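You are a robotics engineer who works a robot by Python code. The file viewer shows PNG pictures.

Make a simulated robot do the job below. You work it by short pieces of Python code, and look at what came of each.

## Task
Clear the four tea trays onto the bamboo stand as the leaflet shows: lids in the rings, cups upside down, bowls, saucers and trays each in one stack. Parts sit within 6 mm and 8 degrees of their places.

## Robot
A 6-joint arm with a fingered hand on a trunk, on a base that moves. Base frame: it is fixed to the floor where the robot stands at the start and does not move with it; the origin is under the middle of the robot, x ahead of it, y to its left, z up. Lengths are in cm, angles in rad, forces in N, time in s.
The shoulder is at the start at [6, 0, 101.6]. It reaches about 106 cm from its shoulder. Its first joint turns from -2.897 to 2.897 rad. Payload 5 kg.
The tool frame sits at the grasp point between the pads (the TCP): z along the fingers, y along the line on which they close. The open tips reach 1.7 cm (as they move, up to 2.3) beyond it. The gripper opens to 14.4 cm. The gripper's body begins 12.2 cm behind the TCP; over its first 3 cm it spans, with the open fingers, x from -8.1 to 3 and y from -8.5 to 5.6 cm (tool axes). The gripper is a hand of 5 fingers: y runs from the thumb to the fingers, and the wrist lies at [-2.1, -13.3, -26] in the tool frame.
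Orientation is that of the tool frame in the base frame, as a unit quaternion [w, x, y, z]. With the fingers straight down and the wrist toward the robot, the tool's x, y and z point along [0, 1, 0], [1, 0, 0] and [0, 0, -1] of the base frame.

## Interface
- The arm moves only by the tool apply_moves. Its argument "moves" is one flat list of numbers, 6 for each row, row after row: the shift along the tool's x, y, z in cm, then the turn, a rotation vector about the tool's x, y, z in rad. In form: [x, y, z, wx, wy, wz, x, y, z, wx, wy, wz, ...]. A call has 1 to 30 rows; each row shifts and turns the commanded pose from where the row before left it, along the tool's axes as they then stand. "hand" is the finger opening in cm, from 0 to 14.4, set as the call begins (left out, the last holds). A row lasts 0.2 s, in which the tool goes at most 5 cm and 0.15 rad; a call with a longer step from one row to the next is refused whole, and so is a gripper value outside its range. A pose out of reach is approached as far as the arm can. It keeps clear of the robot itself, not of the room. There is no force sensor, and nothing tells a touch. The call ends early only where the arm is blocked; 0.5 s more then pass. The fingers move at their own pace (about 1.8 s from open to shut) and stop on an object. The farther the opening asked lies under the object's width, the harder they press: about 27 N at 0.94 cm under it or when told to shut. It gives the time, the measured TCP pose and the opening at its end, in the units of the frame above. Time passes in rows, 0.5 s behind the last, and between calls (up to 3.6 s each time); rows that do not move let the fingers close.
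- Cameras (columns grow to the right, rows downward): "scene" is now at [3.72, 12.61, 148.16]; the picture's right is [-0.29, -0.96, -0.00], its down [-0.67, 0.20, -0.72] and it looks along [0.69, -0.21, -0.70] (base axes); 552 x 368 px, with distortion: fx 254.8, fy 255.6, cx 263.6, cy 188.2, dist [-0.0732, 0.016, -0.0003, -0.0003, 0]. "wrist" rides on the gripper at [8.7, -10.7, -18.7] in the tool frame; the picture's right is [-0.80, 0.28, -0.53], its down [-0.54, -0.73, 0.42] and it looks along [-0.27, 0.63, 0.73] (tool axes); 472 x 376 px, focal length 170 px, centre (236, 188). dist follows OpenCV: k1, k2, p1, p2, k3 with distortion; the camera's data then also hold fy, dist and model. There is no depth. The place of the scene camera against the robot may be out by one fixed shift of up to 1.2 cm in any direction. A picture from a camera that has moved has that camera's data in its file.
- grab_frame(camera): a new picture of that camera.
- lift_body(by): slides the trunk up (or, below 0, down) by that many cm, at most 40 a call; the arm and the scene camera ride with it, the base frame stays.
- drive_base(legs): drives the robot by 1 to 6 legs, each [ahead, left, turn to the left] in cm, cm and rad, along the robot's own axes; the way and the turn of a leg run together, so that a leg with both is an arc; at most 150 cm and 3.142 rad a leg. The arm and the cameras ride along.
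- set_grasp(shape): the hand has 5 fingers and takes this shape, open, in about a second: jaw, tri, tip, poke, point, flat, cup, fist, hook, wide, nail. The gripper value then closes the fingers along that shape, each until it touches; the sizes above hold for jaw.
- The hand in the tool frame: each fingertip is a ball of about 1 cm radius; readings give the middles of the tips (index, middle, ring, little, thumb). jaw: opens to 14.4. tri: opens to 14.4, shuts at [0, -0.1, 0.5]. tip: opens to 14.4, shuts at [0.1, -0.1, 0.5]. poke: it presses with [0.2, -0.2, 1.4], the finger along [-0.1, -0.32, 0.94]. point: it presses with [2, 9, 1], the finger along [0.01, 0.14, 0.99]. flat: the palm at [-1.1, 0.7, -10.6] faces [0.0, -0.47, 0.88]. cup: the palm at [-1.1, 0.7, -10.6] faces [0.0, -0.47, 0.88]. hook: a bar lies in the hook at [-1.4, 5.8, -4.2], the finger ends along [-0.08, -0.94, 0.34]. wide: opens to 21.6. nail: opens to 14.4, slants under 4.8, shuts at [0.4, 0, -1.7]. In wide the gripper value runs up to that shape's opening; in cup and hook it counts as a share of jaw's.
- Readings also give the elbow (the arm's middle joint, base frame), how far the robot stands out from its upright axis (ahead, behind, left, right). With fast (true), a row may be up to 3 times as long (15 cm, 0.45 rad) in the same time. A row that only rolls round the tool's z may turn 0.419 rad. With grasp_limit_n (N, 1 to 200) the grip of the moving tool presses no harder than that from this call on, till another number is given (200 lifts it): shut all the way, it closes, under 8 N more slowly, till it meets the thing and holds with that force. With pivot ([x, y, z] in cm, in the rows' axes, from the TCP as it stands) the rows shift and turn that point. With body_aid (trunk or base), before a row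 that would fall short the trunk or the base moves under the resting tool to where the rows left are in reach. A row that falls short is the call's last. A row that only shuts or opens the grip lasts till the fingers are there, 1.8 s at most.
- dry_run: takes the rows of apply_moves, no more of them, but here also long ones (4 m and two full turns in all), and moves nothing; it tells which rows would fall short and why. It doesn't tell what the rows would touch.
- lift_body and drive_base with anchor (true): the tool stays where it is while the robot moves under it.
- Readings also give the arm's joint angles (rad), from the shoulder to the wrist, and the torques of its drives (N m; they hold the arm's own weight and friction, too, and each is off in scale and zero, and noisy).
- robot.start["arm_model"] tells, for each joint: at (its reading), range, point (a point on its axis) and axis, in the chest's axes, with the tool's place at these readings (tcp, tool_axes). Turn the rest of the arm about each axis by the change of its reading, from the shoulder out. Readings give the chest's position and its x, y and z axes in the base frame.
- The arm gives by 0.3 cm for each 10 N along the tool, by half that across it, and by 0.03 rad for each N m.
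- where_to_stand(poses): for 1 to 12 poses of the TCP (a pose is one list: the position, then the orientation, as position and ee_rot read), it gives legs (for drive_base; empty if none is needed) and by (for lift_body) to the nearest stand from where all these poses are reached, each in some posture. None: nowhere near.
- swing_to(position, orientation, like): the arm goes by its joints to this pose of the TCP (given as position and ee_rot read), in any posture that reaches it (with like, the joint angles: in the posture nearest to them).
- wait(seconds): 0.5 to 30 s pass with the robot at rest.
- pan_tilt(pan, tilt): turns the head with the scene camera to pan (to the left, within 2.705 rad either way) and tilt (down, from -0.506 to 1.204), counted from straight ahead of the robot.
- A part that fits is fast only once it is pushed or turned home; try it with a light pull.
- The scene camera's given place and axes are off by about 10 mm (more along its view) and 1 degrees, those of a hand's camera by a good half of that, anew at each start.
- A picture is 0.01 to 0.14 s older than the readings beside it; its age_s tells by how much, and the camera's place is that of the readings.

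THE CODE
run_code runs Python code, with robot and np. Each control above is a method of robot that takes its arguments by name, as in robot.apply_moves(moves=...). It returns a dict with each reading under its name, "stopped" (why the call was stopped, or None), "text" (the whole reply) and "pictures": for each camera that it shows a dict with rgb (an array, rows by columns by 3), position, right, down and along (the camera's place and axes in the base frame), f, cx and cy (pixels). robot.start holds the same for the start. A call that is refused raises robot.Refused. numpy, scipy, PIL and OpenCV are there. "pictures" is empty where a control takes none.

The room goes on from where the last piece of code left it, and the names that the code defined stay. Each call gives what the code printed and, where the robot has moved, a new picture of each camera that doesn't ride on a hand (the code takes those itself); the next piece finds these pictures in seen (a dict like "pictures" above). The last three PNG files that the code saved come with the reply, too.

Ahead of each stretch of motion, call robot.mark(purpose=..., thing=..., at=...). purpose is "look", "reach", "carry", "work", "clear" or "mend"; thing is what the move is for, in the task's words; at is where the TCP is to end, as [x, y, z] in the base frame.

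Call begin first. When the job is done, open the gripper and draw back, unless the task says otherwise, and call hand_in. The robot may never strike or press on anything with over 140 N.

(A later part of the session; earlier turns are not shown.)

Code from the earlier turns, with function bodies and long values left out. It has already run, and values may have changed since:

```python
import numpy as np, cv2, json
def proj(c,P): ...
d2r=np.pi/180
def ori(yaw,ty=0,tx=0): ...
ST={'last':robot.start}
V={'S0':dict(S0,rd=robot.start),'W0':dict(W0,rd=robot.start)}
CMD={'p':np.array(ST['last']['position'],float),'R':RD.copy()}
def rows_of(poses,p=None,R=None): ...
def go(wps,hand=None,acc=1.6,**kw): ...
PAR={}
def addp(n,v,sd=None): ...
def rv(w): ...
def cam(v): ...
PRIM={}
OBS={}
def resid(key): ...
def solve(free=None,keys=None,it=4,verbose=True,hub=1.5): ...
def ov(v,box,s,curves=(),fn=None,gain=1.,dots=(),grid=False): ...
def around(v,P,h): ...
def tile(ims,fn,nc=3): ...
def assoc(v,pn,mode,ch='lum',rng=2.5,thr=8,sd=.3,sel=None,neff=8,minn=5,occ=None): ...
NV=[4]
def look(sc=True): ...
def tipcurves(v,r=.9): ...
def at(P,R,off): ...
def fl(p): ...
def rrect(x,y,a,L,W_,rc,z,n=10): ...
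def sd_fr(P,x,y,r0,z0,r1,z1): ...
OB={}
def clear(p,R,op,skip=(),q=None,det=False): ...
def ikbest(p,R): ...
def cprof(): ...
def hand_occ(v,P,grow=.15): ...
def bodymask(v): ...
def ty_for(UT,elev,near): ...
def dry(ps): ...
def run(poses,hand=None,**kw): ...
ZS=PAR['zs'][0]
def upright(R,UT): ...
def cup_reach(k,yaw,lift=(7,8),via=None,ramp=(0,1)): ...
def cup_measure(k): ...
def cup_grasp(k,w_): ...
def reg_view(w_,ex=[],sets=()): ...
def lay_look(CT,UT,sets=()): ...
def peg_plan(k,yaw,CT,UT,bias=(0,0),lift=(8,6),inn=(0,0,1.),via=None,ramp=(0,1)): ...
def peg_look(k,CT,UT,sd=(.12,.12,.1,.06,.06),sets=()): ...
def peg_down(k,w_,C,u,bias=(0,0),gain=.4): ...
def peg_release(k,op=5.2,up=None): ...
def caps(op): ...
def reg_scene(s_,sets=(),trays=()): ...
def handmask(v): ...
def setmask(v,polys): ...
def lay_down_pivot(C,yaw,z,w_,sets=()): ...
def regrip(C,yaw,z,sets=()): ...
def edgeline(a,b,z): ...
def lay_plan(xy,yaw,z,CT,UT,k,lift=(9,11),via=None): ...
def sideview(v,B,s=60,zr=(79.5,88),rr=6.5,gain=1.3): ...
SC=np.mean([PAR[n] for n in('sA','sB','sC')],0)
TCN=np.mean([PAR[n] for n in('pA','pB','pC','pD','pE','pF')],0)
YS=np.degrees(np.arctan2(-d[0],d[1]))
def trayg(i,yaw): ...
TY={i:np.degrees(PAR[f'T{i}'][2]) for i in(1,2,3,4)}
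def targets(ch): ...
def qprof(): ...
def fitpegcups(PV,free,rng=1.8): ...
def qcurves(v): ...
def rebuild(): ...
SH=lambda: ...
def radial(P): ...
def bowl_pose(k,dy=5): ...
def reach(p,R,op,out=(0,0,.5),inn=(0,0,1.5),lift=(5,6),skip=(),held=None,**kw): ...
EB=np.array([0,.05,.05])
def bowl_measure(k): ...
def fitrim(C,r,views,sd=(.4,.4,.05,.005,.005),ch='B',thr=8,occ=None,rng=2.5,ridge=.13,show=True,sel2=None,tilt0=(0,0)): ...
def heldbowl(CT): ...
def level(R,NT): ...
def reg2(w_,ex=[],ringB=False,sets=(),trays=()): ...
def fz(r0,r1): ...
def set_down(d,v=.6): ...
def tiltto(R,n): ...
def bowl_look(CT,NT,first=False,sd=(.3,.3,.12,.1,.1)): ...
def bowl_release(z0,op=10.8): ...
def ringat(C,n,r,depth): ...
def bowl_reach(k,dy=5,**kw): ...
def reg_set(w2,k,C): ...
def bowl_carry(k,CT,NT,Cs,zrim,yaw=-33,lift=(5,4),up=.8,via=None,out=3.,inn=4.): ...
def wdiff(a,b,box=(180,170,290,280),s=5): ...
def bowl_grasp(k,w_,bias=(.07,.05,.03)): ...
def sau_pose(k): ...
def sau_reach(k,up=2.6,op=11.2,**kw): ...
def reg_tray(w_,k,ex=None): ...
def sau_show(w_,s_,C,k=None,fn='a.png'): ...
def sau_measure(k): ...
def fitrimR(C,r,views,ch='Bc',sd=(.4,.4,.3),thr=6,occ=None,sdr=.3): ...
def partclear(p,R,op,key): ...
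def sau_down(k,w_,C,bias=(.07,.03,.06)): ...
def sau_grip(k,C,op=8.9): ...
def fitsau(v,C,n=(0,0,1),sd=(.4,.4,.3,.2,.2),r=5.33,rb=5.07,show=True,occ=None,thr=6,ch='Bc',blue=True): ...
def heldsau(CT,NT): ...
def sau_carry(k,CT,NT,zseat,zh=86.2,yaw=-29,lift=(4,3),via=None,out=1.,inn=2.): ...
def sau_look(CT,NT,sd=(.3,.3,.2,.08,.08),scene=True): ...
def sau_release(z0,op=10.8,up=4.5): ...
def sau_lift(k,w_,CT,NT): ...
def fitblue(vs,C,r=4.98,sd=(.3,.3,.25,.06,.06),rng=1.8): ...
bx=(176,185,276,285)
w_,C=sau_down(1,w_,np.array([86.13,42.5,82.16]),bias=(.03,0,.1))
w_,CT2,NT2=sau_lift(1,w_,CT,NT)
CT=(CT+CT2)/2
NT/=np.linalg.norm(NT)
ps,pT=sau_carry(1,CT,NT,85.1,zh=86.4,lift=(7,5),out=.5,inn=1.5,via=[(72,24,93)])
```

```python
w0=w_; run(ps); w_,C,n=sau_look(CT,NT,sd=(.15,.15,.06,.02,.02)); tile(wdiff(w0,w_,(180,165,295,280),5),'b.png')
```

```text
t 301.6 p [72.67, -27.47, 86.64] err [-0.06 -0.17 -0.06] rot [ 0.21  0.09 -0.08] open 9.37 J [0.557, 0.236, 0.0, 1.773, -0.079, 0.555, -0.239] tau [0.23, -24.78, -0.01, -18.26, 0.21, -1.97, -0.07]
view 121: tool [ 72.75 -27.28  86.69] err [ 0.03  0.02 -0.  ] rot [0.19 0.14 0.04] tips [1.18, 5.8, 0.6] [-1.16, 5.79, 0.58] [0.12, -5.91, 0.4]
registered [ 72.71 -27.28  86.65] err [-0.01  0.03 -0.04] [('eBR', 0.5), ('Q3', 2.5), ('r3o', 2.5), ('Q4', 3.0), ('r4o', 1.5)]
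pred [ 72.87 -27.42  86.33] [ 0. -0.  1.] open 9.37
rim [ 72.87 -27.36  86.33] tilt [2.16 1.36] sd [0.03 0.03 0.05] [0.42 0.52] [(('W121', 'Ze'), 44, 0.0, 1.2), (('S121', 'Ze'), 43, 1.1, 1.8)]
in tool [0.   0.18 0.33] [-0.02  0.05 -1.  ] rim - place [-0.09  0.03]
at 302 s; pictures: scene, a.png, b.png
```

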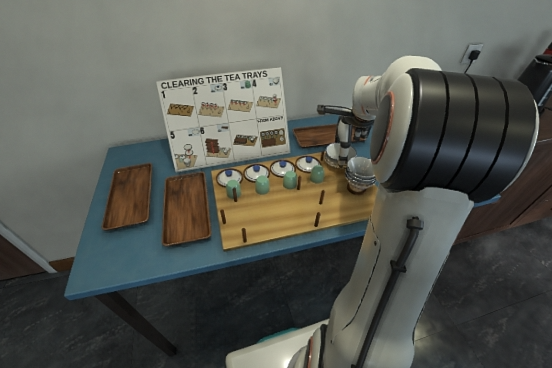

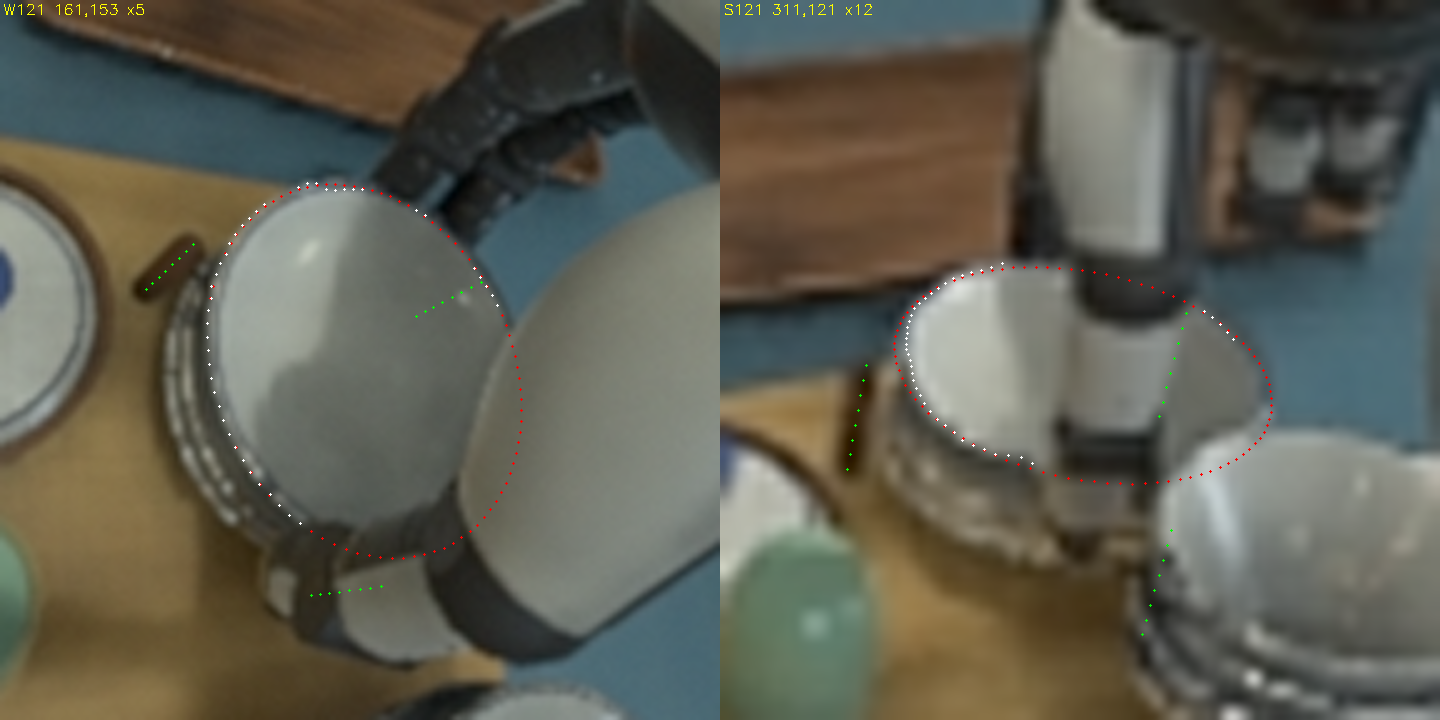

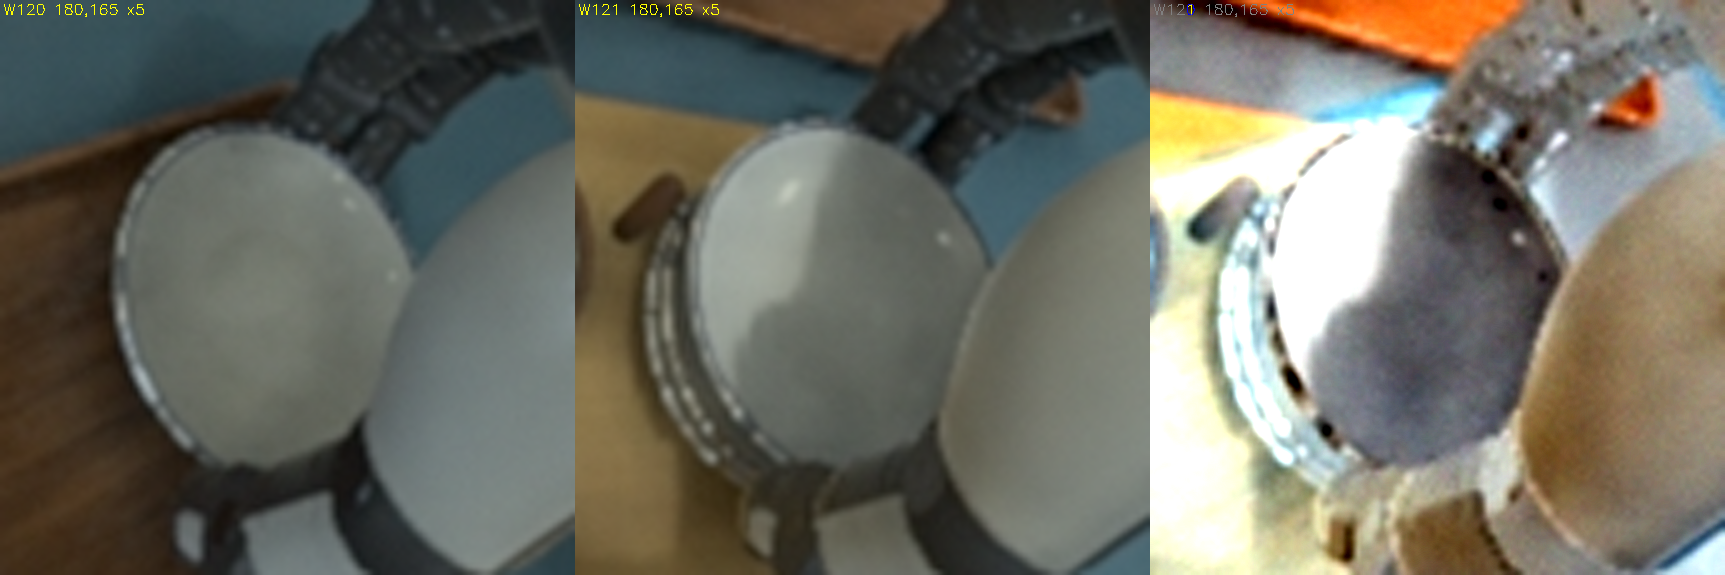

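```python
go([(CMD['p']+[.02,.05,-1.29],None,0,.8)])
w0=w_; w_,C,n=sau_look(CT,NT,sd=(.1,.1,.05,.02,.02)); tile(wdiff(w0,w_,(180,165,295,280),5),'b.png')
```

```text
t 302.3 p [72.77, -27.3, 85.51] err [ 0.02 -0.05  0.1 ] rot [ 0.25  0.24 -0.08] open 9.33 J [0.555, 0.25, 0.0, 1.787, -0.07, 0.524, -0.23] tau [0.46, -25.47, -0.09, -17.51, 0.3, -1.95, -0.09]
view 122: tool [ 72.72 -27.4   85.45] err [-0.02 -0.15  0.04] rot [0.17 0.23 0.13] tips [1.18, 5.8, 0.6] [-1.12, 5.8, 0.52] [0.03, -5.92, 0.38]
registered [ 72.81 -27.28  85.42] err [ 0.07 -0.02  0.02] [('eBR', 0.8), ('Q3', 2.6), ('r3o', 3.1), ('Q4', 2.6), ('r4o', 1.8)]
pred [ 72.97 -27.42  85.09] [ 0. -0.  1.] open 9.33
rim [ 72.98 -27.39  85.11] tilt [1.01 1.26] sd [0.03 0.03 0.04] [0.49 0.54] [(('W122', 'Ze'), 41, -0.1, 1.2), (('S122', 'Ze'), 39, 1.0, 1.5)]
in tool [-0.02  0.2   0.31] [-0.01  0.03 -1.  ] rim - place [0.03 0.  ]
at 302 s; pictures: scene, a.png, b.png
```

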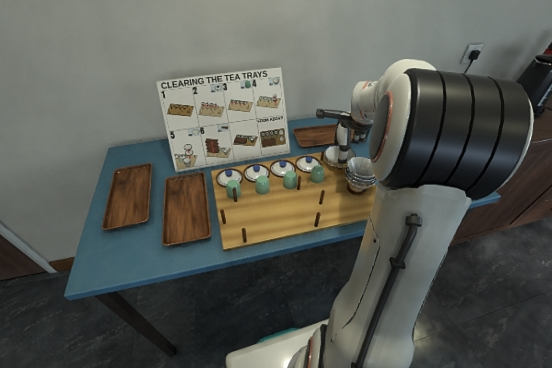

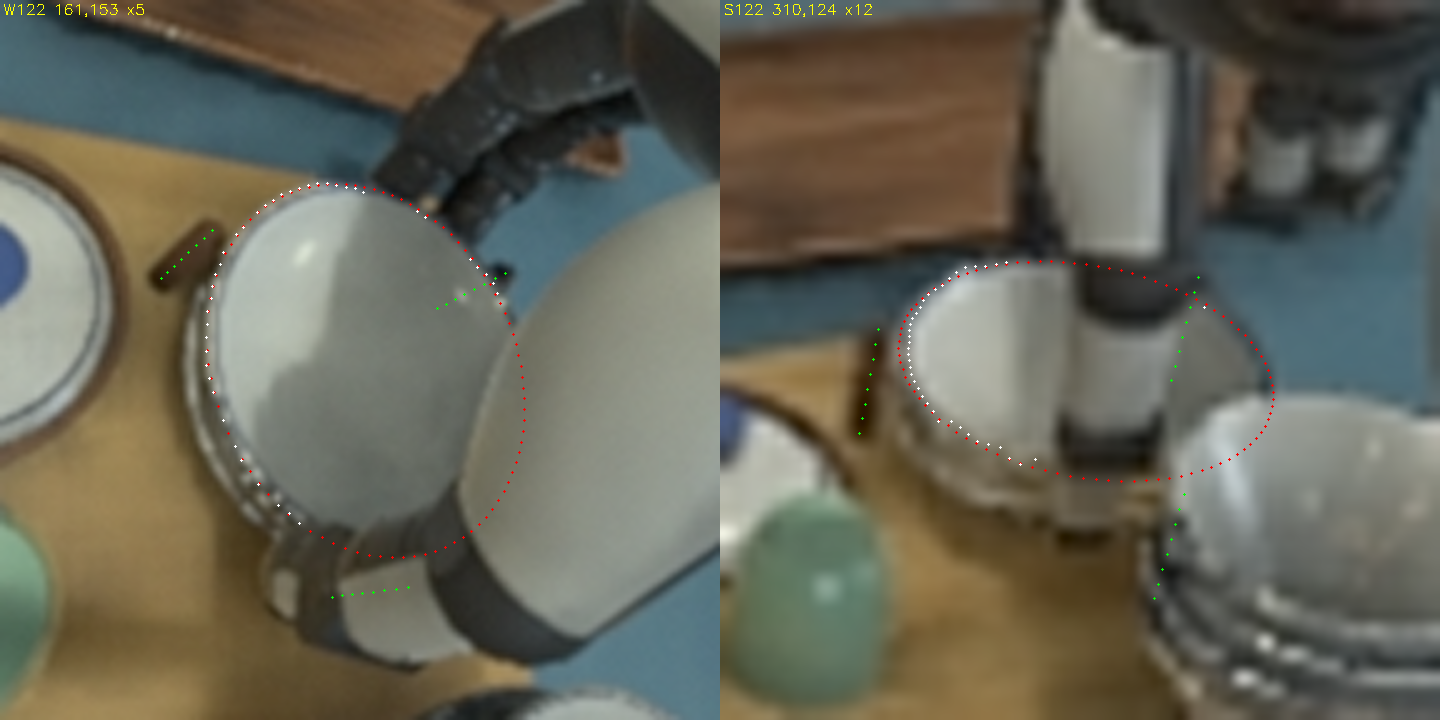

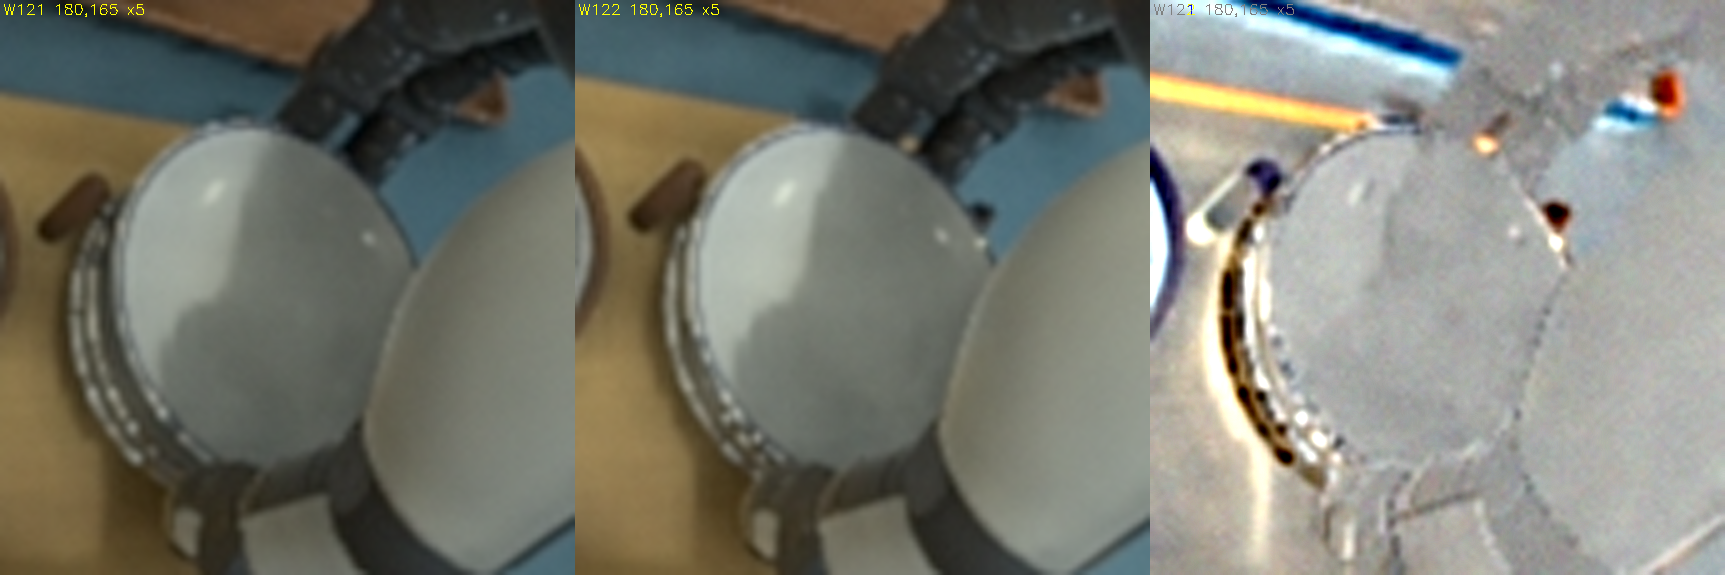

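```python
S4,ns=sau_release(84.75,up=4.)
w_=f'W{NV[0]}'; s_=f'S{NV[0]}'
C_=fitblue([w_,s_],[73.,-27.5,84.85],r=5.03)
tile([ov(w_,around(w_,C_,45),8,[PRIM['Ze'][1](0)],gain=1.2,dots=ST['dots'][w_]),ov(s_,around(s_,C_,24),15,[PRIM['Ze'][1](0)],gain=1.2,dots=ST['dots'][s_])],'a.png')
OB['stackS']=lambda P:sd_fr(P,*SC,5.5,ZS+1.2,5.5,84.9)
```

```text
t 304.7 p [73.0, -27.49, 89.57] err [-0.15 -0.14  0.16] rot [ 0.26 -0.09  0.16] open 10.52 J [0.543, 0.213, 0.0, 1.731, -0.171, 0.616, -0.134] tau [-0.32, -23.79, -0.01, -18.01, -0.02, -1.99, -0.09]
view 123: tool [ 73.15 -27.36  89.65] err [ 0.01 -0.01  0.25] rot [ 0.09 -0.14  0.1 ] tips [1.29, 6.38, 0.57] [-1.16, 6.44, 0.51] [-0.01, -6.51, 0.43]
registered [ 73.14 -27.36  89.58] err [-0.   -0.01  0.17] [('eBR', 0.7), ('Q3', 2.2), ('r3o', 2.0), ('Q4', 2.6), ('r4o', 0.9)]
rim [ 72.84 -27.13  85.18] tilt [3.2  1.34] sd [0.04 0.03 0.06] [0.38 0.51] [(('W123', 'Ze'), 66, 0.6, 1.9), (('S123', 'Ze'), 60, 0.4, 1.6)]
off [-0.12  0.27]
rim [ 72.95 -27.32  85.09] off [-0.01  0.08] tilt [2.22 0.02] [('W123', 64, 0.4, 1.0), ('S123', 64, -0.6, 1.8)]
at 305 s; pictures: scene, a.png
```

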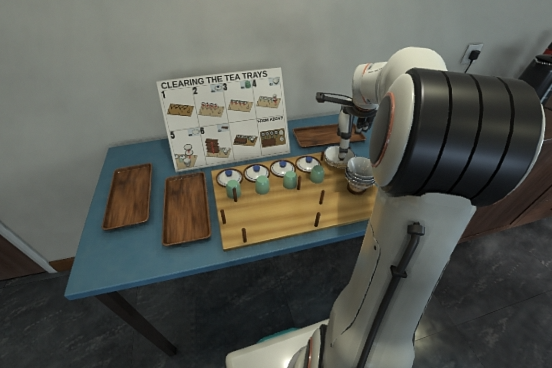

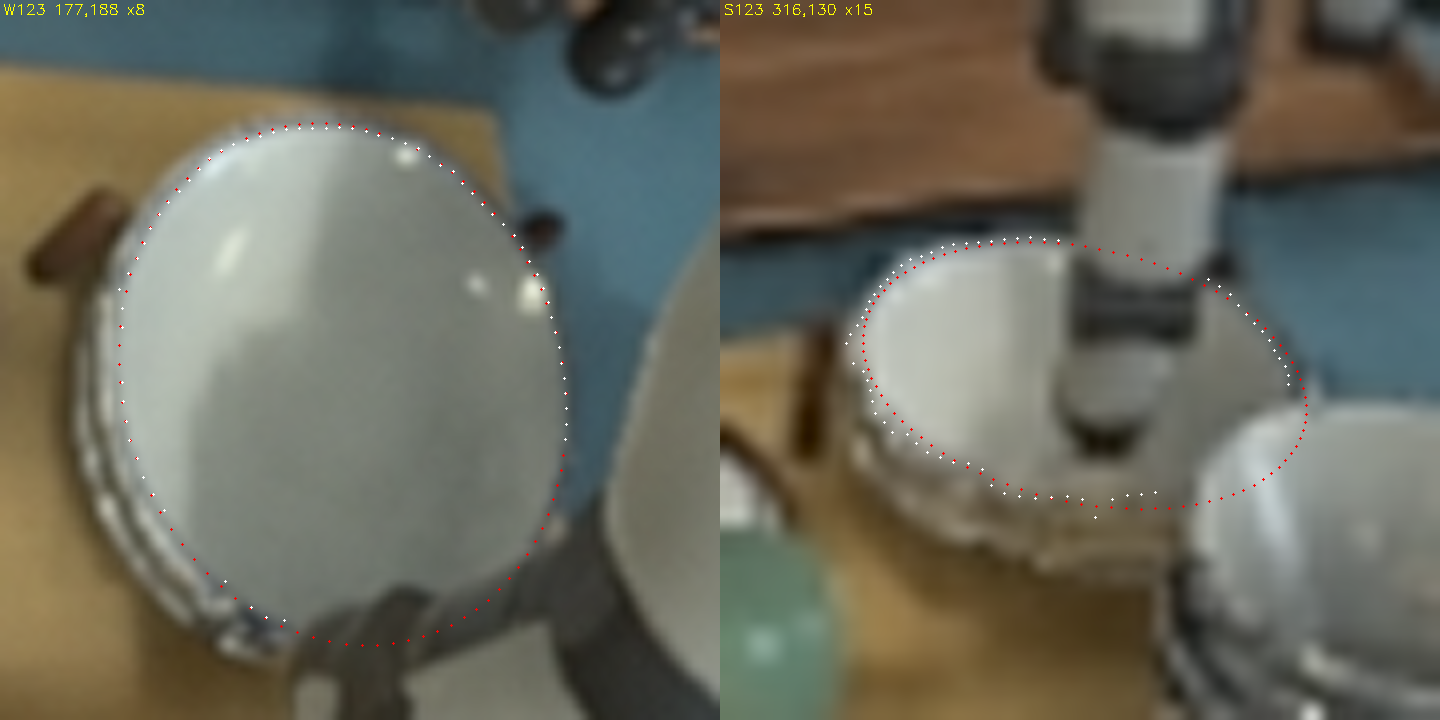

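```python
ca,sa=np.cos(YS*d2r if abs(YS)>.2 else YS),np.sin(YS*d2r if abs(YS)>.2 else YS); print(YS,TCN,TY)
tf=lambda P:np.array([[ca,sa],[-sa,ca]])@(np.array(P[:2])-TCN)
print({n:tf(PAR[n]).round(2).tolist() for n in ['Q1','Q2','Q3','Q4','pA','pB','pC','pD','pE','pF','FL','FR','rB']})
# lowest-elevation views of any tray's near wall
best=[]
for v in V:
    if v[0]!='W' or 'rd' not in V[v]: continue
    try: c=cam(v)
    except Exception: continue
    for k in(1,2,3,4):
        P=rrect(*PAR[f'T{k}'],*PAR['TR'][:3],81.2); d=c['position']-P; dist=np.linalg.norm(d,axis=1); i=np.argmin(dist)
        uv=proj(c,P[i]); 
        if (-d[i])@c['along']>5 and 10<uv[0]<300 and 10<uv[1]<366:
            el=np.degrees(np.arcsin(d[i,2]/dist[i])); best.append((round(170/dist[i]*np.cos(el*d2r),2),v,k,round(el),round(dist[i]),P[i]))
best.sort(key=lambda b:-b[0]); print([b[:5] for b in best[:12]])
tile([ov(v,around(v,P,60),5,[rrect(*PAR[f'T{k}'],*PAR['TR'][:3],z) for z in (81.65,80.12)],gain=1.5) for _,v,k,_,_,P in best[:6]],'a.png')
```

```text
-3.2219069936577815 [58.51  1.41] {1: np.float64(-1.6814044812279394), 2: np.float64(-3.719547025804276), 3: np.float64(-96.77047680748052), 4: np.float64(-11.137824346871566)}
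{'Q1': [10.45, 10.04], 'Q2': [10.03, 1.06], 'Q3': [9.99, -7.99], 'Q4': [10.43, -17.4], 'pA': [-7.38, 9.98], 'pB': [0.05, 14.42], 'pC': [7.3, 10.06], 'pD': [7.37, -10.02], 'pE': [0.01, -14.44], 'pF': [-7.35, -10.0], 'FL': [-8.49, 15.87], 'FR': [-8.43, -34.97], 'rB': [3.04, -27.98]}
[(np.float64(8.72), 'W43', 2, 48, 13), (np.float64(7.21), 'W39', 2, 34, 19), (np.float64(7.09), 'W29', 2, 33, 20), (np.float64(6.6), 'W28', 2, 36, 21), (np.float64(6.38), 'W42', 2, 55, 15), (np.float64(5.68), 'W31', 2, 43, 22), (np.float64(5.66), 'W30', 2, 43, 22), (np.float64(5.62), 'W43', 1, 20, 28), (np.float64(5.44), 'W36', 2, 58, 17), (np.float64(5.44), 'W44', 2, 59, 16), (np.float64(5.24), 'W42', 1, 25, 29), (np.float64(5.02), 'W44', 1, 28, 30)]
at 305 s; pictures: a.png
```

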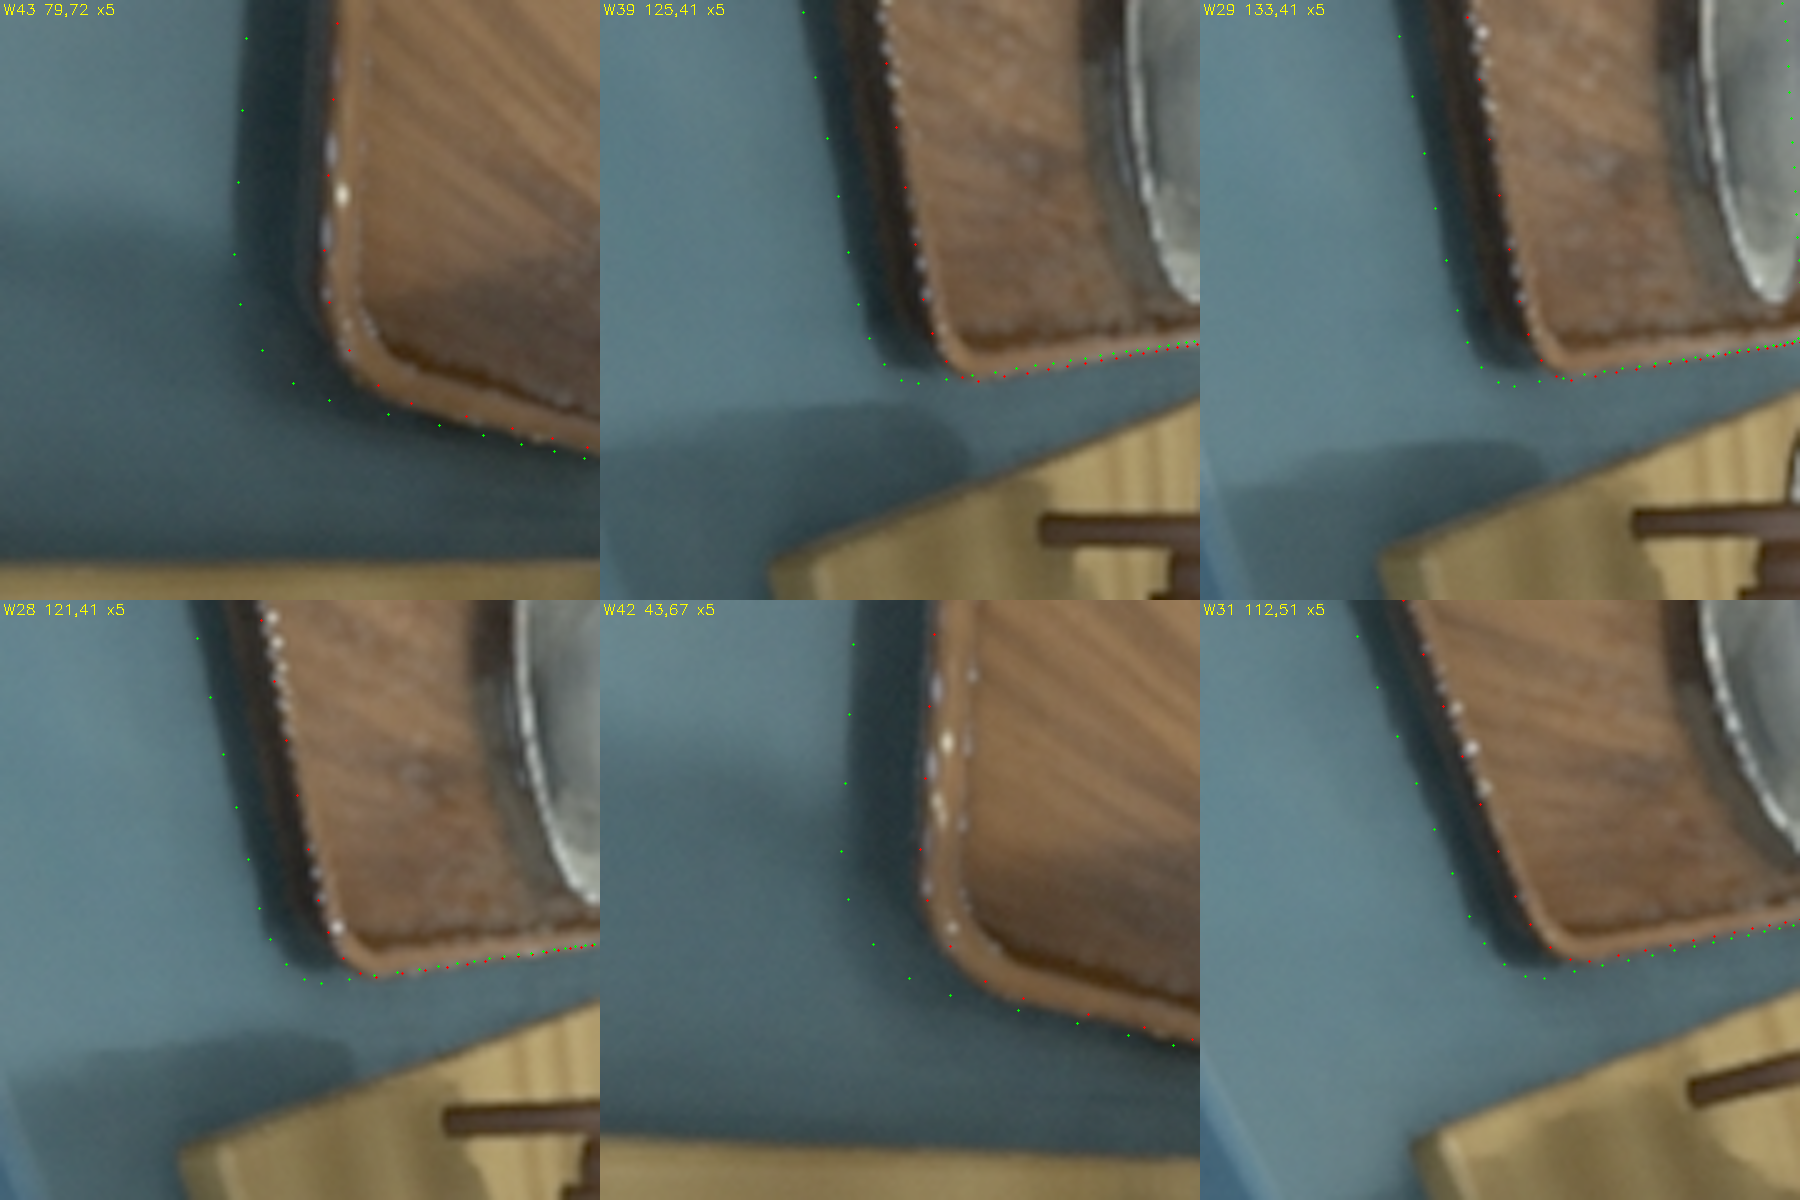

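```python
def tpose(Cxy,z,yaw,off,ty=0,tx=-.7,dz=.42):
    """tray rim centre Cxy,z; grip offset off along level tool x; hand leaned ty about the pinch line"""
    R0_=ori(yaw,0,0); G=np.array([*Cxy,z])-R0_[:,0]*off; R=ori(yaw,ty,tx)
    return at(G,R,[0,.1,dz]),R
for ty in (0,-4,-8):
    R=ori(YS,ty,0); print('ty',ty,'index-middle dz',((R@[1.25,7.5,.58])-(R@[-1.25,7.5,.53]))[2])
    for off in (2.5,3,3.25,3.5,3.75,4,4.5):
        out=[]
        for z in (82.98,84.2,85.4):
            p,R=tpose(TCN,z,YS,off,ty)
            out.append((clear(p,R,13.1,skip=['stand','table'])[:2],clear(p,R,14.2,skip=['stand','table'])[:2]))
        print('  ',off,out)
```

```text
ty 0 index-middle dz -0.04999999999999993
   2.5 [((-0.05, 'pcup2'), (-0.34, 'pcup2')), ((0.27, 'pcup2'), (-0.03, 'pcup2')), ((0.6, 'pcup2'), (0.24, 'pcup2'))]
   3 [((0.3, 'pcup2'), (0.08, 'pcup2')), ((0.61, 'pcup2'), (0.34, 'pcup2')), ((0.93, 'pcup2'), (0.6, 'pcup2'))]
   3.25 [((0.49, 'pcup2'), (0.29, 'pcup2')), ((0.8, 'pcup2'), (0.54, 'pcup2')), ((1.11, 'pcup2'), (0.79, 'pcup2'))]
   3.5 [((0.61, 'pcup3'), (0.43, 'pcup3')), ((0.87, 'pcup3'), (0.62, 'pcup3')), ((1.14, 'pcup3'), (0.84, 'pcup3'))]
   3.75 [((0.4, 'pcup3'), (0.21, 'pcup3')), ((0.67, 'pcup3'), (0.42, 'pcup3')), ((0.95, 'pcup3'), (0.63, 'pcup3'))]
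   4 [((0.21, 'pcup3'), (-0.0, 'pcup3')), ((0.48, 'pcup3'), (0.22, 'pcup3')), ((0.77, 'pcup3'), (0.44, 'pcup3'))]
   4.5 [((-0.16, 'pcup3'), (-0.42, 'pcup3')), ((0.13, 'pcup3'), (-0.17, 'pcup3')), ((0.44, 'pcup3'), (0.08, 'pcup3'))]
ty -4 index-middle dz -0.22426938687330433
   2.5 [((-0.21, 'pcup2'), (-0.46, 'pcup2')), ((0.18, 'pcup2'), (-0.13, 'pcup2')), ((0.57, 'pcup2'), (0.21, 'pcup2'))]
   3 [((0.14, 'pcup2'), (-0.09, 'pcup2')), ((0.52, 'pcup2'), (0.24, 'pcup2')), ((0.92, 'pcup2'), (0.58, 'pcup2'))]
   3.25 [((0.32, 'pcup2'), (0.11, 'pcup2')), ((0.71, 'pcup2'), (0.44, 'pcup2')), ((1.1, 'pcup2'), (0.78, 'pcup2'))]
   3.5 [((0.52, 'pcup2'), (0.31, 'pcup2')), ((0.9, 'pcup2'), (0.64, 'pcup2')), ((1.16, 'pcup3'), (0.86, 'pcup3'))]
   3.75 [((0.57, 'pcup3'), (0.33, 'pcup3')), ((0.76, 'pcup3'), (0.48, 'pcup3')), ((0.98, 'pcup3'), (0.66, 'pcup3'))]
   4 [((0.37, 'pcup3'), (0.11, 'pcup3')), ((0.57, 'pcup3'), (0.27, 'pcup3')), ((0.8, 'pcup3'), (0.47, 'pcup3'))]
   4.5 [((-0.03, 'pcup3'), (-0.31, 'pcup3')), ((0.22, 'pcup3'), (-0.13, 'pcup3')), ((0.47, 'pcup3'), (0.12, 'pcup3'))]
ty -8 index-middle dz -0.397446155837242
   2.5 [((-0.36, 'pcup2'), (-0.62, 'pcup2')), ((0.1, 'pcup2'), (-0.22, 'pcup2')), ((0.56, 'pcup2'), (0.19, 'pcup2'))]
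   3 [((-0.02, 'pcup2'), (-0.26, 'pcup2')), ((0.44, 'pcup2'), (0.15, 'pcup2')), ((0.88, 'pcup2'), (0.56, 'pcup2'))]
   3.25 [((0.17, 'pcup2'), (-0.07, 'pcup2')), ((0.62, 'pcup2'), (0.34, 'pcup2')), ((1.05, 'pcup2'), (0.77, 'pcup2'))]
   3.5 [((0.36, 'pcup2'), (0.14, 'pcup2')), ((0.8, 'pcup2'), (0.55, 'pcup2')), ((1.19, 'pcup3'), (0.9, 'pcup3'))]
   3.75 [((0.57, 'pcup2'), (0.35, 'pcup2')), ((0.82, 'pcup3'), (0.53, 'pcup3')), ((1.01, 'pcup3'), (0.7, 'pcup3'))]
   4 [((0.48, 'pcup3'), (0.24, 'pcup3')), ((0.63, 'pcup3'), (0.32, 'pcup3')), ((0.83, 'pcup3'), (0.51, 'pcup3'))]
   4.5 [((0.08, 'pcup3'), (-0.2, 'pcup3')), ((0.26, 'pcup3'), (-0.09, 'pcup3')), ((0.51, 'pcup3'), (0.16, 'pcup3'))]
at 305 s; pictures: none, as the robot has not moved
```

```python
TOFF=3.45; TTY=-3; ZTR=81.66; TL,TW=27.56,13.35
TYAW={1:TY[1]+90,2:TY[2]+90,3:TY[3]+90,4:TY[4]-90}
def tray_pose(k): 
    return tpose(PAR[f'T{k}'][:2],ZTR,np.degrees(PAR[f'T{k}'][2])+(90 if k<4 else -90),TOFF,TTY)
for k in(3,4,2,1):
    p,R=tray_pose(k); q=ikbest(p,R); print(k,p,q,clear(p,R,14.4,q=q,det=True),'tips',(np.array([[1.25,8.2,.58],[-1.25,8.2,.53],[0,-8.3,.38]])@R.T+p).round(2).tolist())
p,R=tpose(TCN,82.98,YS,TOFF,TTY); print('place',p,ikbest(p,R),clear(p,R,14.2,q=ikbest(p,R),det=True))
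def tray_reach(k,up=2.6,**kw):
    p,R=tray_pose(k); robot.mark(purpose='reach',thing=f'tray {k}',at=fl(p))
    return reach(p+[0,0,up]-EB,R,14.4,**kw)
ps=tray_reach(3,out=(.5,0,.5),inn=(0,0,1.),lift=(2,5))
print(np.array([p for p,R in ps]).round(1)); print(robot.dry_run(moves=rows_of(ps))['text'])
```

```text
3 [ 89.83 -35.99  82.08] [ 0.59  0.91  0.    0.84  0.1   0.93 -0.9 ] [(0.41, 'table', 'thumbtip'), (0.43, 'stand', 'thumbtip'), (0.43, 'tray3', 'indextip')] tips [[98.12, -35.75, 81.53], [97.83, -38.22, 81.71], [81.59, -35.04, 81.6]]
4 [ 60.31 -58.33  82.08] [ 0.82  0.74  0.    1.14 -0.99  1.16  0.91] [(0.41, 'table', 'thumbtip'), (0.43, 'tray4', 'indextip'), (14.26, 'stackB', 'forearm')] tips [[59.93, -66.61, 81.53], [57.48, -66.13, 81.71], [61.89, -50.18, 81.6]]
2 [72.97 25.37 82.08] [-0.13  0.44  0.    1.62  0.42  1.22 -2.11] [(-0.69, 'stand', 'thumbtip'), (0.41, 'table', 'thumbtip'), (0.43, 'tray2', 'indextip')] tips [[72.28, 33.64, 81.53], [74.77, 33.48, 81.71], [72.46, 17.09, 81.6]]
1 [83.48 42.63 82.08] [-0.35  0.92  0.    0.83  0.26  1.37 -1.79] [(0.41, 'table', 'thumbtip'), (0.43, 'tray1', 'indextip'), (1.69, 'tray2', 'thumbtip')] tips [[82.5, 50.87, 81.53], [85.0, 50.79, 81.71], [83.27, 34.33, 81.6]]
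place [58.21 -2.   83.4 ] [ 0.23 -0.35  0.    2.47  0.07  0.42 -0.44] [(0.32, 'pcup2', 'index'), (0.43, 'stand', 'thumbtip'), (0.57, 'pcup3', 'middletip')]
 rows 8 ik 0.0 dq [0.01 0.15 0.21 0.05 0.08 0.16] J4max 1.73 J6 0.62 1.02 J7 -0.89 -0.13 
    clear [(1.17, 'stackB', 'thumbtip', 0), (1.8, 'tray3', 'indextip', 7), (3.01, 'stackS', 'thumbtip', 4), (3.27, 'sB', 'thumbtip', 5)] held 
[[ 73.9 -27.4  90.1]
 [ 76.  -28.3  90.5]
 [ 79.2 -30.   90.5]
 [ 82.9 -32.   90.1]
 [ 86.4 -34.1  89.1]
 [ 89.1 -35.6  87.4]
 [ 89.8 -36.   85.5]
 [ 89.8 -36.   84.6]]
every row is in reach
fingertips at the last pose, as now bent (base frame): [[96.4, -35.5, 84.1], [96.1, -38.0, 84.4], [88.4, -39.0, 92.8], [88.0, -40.6, 93.8], [83.4, -35.3, 84.2]]
at 305 s; pictures: scene
```

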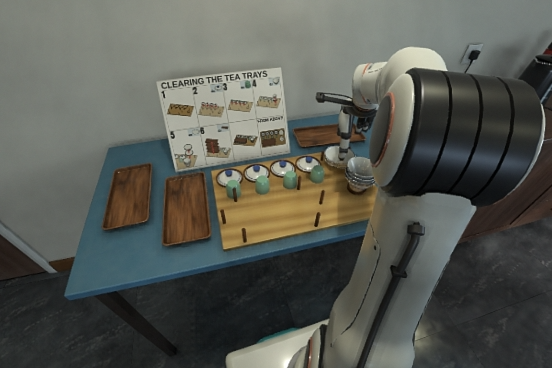

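```python
def traycurve(x,z=None,inset=0.):
    """x=(cx,cy,cz,yaw,tiltx,tilty)"""
    P=rrect(0,0,x[3],TL-2*inset,TW-2*inset,max(PAR['TR'][2]-inset,.3),0. if z is None else z)
    return P@rv(np.array([x[4],x[5],0.])).T+x[:3]
def fittray(vs,x0,sd,ch='blue',mode='up',thr=5,occ=None,rng=2.5,ksel=.55,show=True,sel2=None):
    addp('Z',x0,sd); PRIM['Ze']=(['Z'],lambda c:traycurve(PAR['Z']),'loop')
    for it in range(3):
        keys=[]
        for v in vs:
            def sel(c,P):
                t=np.roll(P,-1,0)-np.roll(P,1,0); n=np.c_[t[:,1],-t[:,0]]; n/=np.linalg.norm(n,axis=1,keepdims=True)
                d=c['position']-P; return ((n*d[:,:2]).sum(1)<ksel*d[:,2])&~hand_occ(v,P,.2)&(True if sel2 is None else sel2(c,P))
            if v[0]=='W': V[v]['mask']=bodymask(v)
            if assoc(v,'Ze',mode,ch,rng if it==0 else 1.5,thr=thr,neff=24,occ=occ,sel=sel)>=5: keys.append((v,'Ze'))
            V[v].pop('mask',None)
        SD=solve(free=['Z'],keys=keys,it=2,verbose=False)
    x=PAR['Z'].copy()
    if show: print('tray',x[:3],'yaw,tilt',x[3:]/d2r,'sd',SD['Z'][:3],SD['Z'][3:]/d2r,[(k[0],len(OBS[k]['idx']),round(float(np.mean(resid(k))),1),round(float(np.sqrt(np.mean(resid(k)**2))),1)) for k in keys])
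    ST['dots']={v:np.concatenate([OBS[k]['m'] for k in keys if k[0]==v]+[np.zeros((0,2))]) for v in vs}
    for k in [k for k in OBS if k[1][0]=='Z']: del OBS[k]
    return x
def tray_show(w_,s_,x,extra=[],fn='a.png'):
    cv=[traycurve(x)]+extra
    ov(w_,(0,0,472,376),3,cv+tipcurves(w_),fn,gain=1.25,dots=ST['dots'].get(w_,[]))
    if s_: ov(s_,around(s_,x[:3],64),7,cv+tipcurves(s_),'b.png',gain=1.2,dots=ST['dots'].get(s_,[]))
def tray_measure(k,x0=None,sd=(.4,.4,.03,.02,.002,.002)):
    w_,s_=look(); x0=[*PAR[f'T{k}'][:2],ZTR,PAR[f'T{k}'][2],0,0] if x0 is None else x0
    x=fittray([w_],x0,sd); print('vs model',x[:2]-PAR[f'T{k}'][:2],(x[3]-PAR[f'T{k}'][2])/d2r); tray_show(w_,s_,x); return w_,x
run(ps,hand=14.4); w_,x=tray_measure(3,sd=(.4,.4,.2,.02,.004,.004))
```

```text
t 306.8 p [89.65, -36.13, 84.71] err [-0.18 -0.09  0.08] rot [-0.04  0.03 -0.14] open 14.18 J [0.586, 0.897, 0.0, 0.801, 0.058, 0.991, -0.888] tau [0.34, -37.78, 0.05, -18.17, 1.16, -1.38, -0.01]
view 124: tool [ 89.65 -35.99  84.56] err [-0.18  0.05 -0.07] rot [ 0.    0.05 -0.09] tips [1.28, 8.07, 0.51] [-1.26, 8.21, 0.47] [0.03, -8.32, 0.33]
Traceback (most recent call last):
  File "code166", line 30, in <module>
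    run(ps,hand=14.4); w_,x=tray_measure(3,sd=(.4,.4,.2,.02,.004,.004))
                            ~~~~~~~~~~~~^^^^^^^^^^^^^^^^^^^^^^^^^^^^^^^
  File "code166", line 29, in tray_measure
    x=fittray([w_],x0,sd); print('vs model',x[:2]-PAR[f'T{k}'][:2],(x[3]-PAR[f'T{k}'][2])/d2r); tray_show(w_,s_,x); return w_,x
  File "code166", line 19, in fittray
    if show: print('tray',x[:3],'yaw,tilt',x[3:]/d2r,'sd',SD['Z'][:3],SD['Z'][3:]/d2r,[(k[0],len(OBS[k]['idx']),round(float(np.mean(resid(k))),1),round(float(np.sqrt(np.mean(resid(k)**2))),1)) for k in keys])
                                                          ~~^^^^^
KeyError: 'Z'
at 307 s; pictures: scene
```

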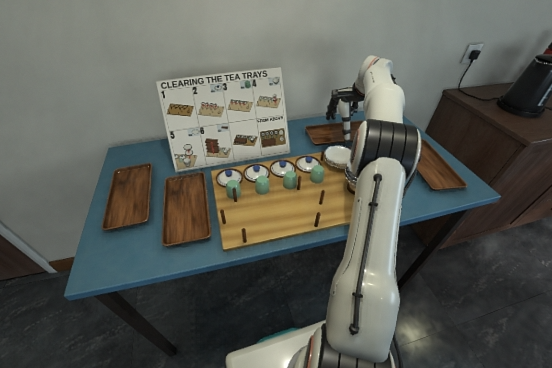

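```python
ov('W124',(0,0,472,376),3,[PRIM['tr3'][1](0)]+tipcurves('W124'),'a.png',gain=1.25)
```

```text
at 307 s; pictures: a.png
```

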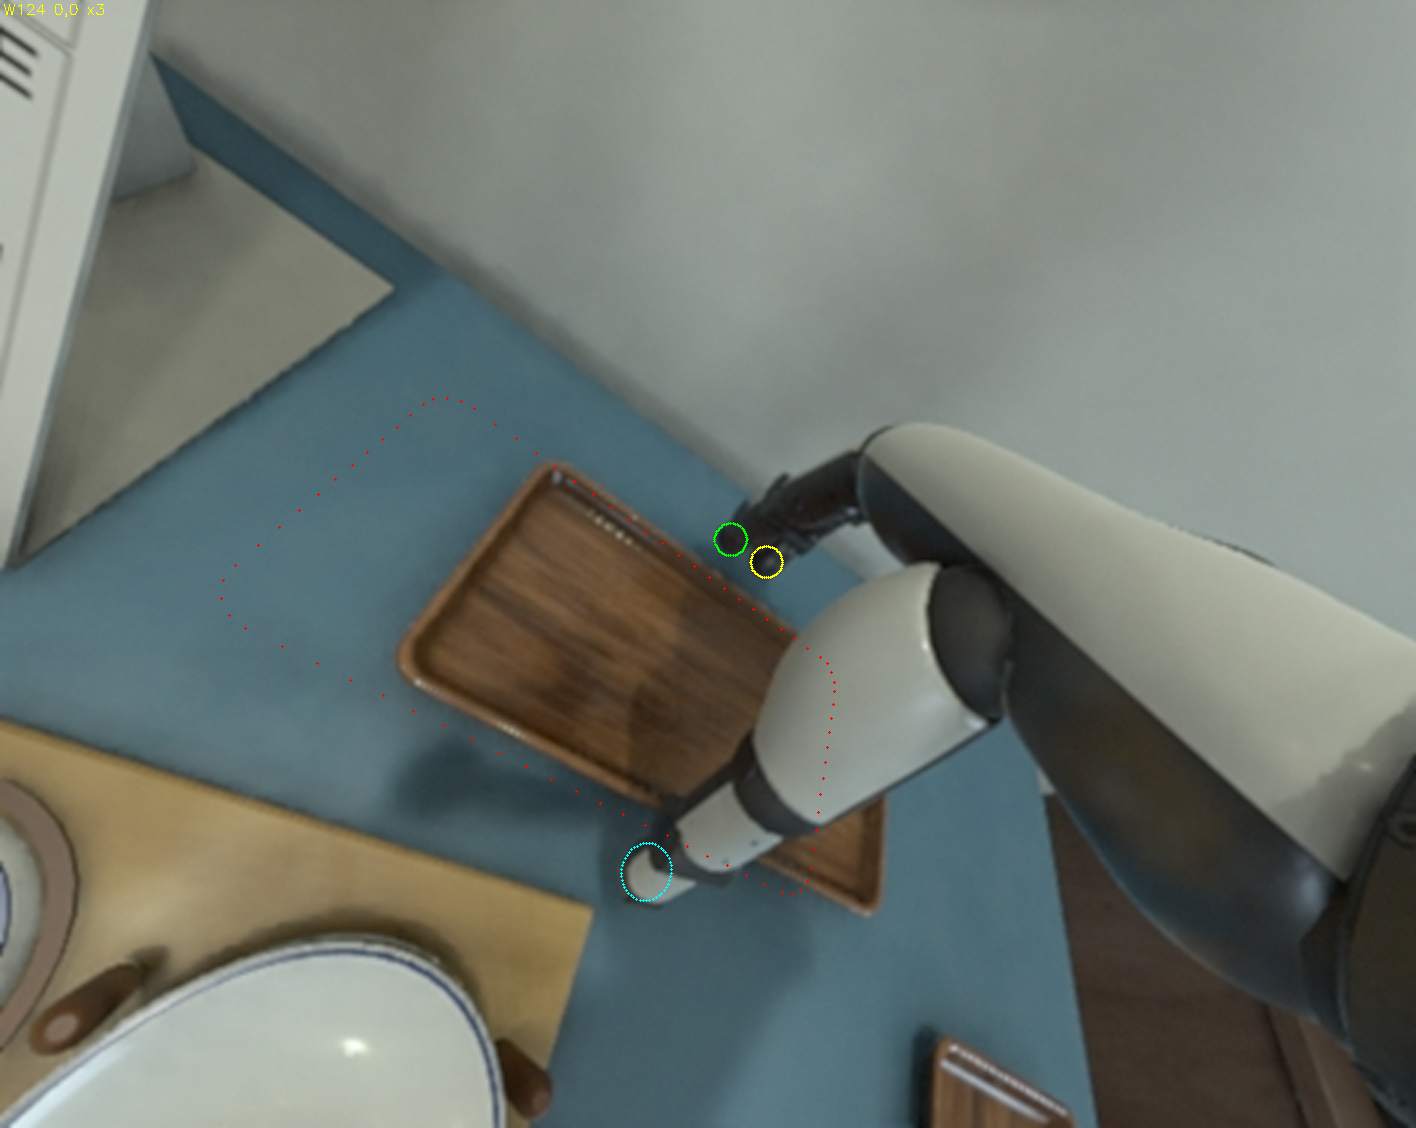

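```python
bx=(280,105,400,185)
tile([ov(v,bx,6,[PRIM['tr3'][1](0)],gain=1.2) for v in ('S93','S103','S117','S121','S123','S124')],'a.png',2)
ov('W123',(0,0,472,376),2.5,[PRIM['tr3'][1](0)],'b.png',gain=1.25)
print(V['W124']['rd']['text'] if 'text' in V['W124']['rd'] else '')
print(ST['last']['text'])
```

```text
time: 306.8
position: [89.65, -36.13, 84.71]
ee_rot: [0.022, 0.748, 0.663, -0.016]
opening: 14.18
shape: tri
fingertips: [[1.28, 8.07, 0.51], [-1.26, 8.21, 0.47], [-3.5, -1.01, -7.86], [-5.23, -1.18, -8.77], [0.03, -8.32, 0.33]]
joint angles: [0.586, 0.897, 0.0, 0.801, 0.058, 0.991, -0.888]
joint torques: [0.34, -37.78, 0.05, -18.17, 1.16, -1.38, -0.01]
elbow: [41.43, -12.23, 112.29]
joints allow a turn about the tool's z of: [1.396, -0.175]
trunk travel left (down, up): [-34.0, 25.0]
robot x, y, heading: [10.59, 4.35, 0.001]
stands out: [89.8, 31.9, 31.9, 49.0]
chest position: [10.66, 4.35, 93.05]
chest axes: [[1.0, 0.0002, -0.0016], [-0.0002, 1.0, 0.0008], [0.0016, -0.0008, 1.0]]
head pan, tilt: [-0.291, 0.77]
at 307 s; pictures: a.png, b.png
```

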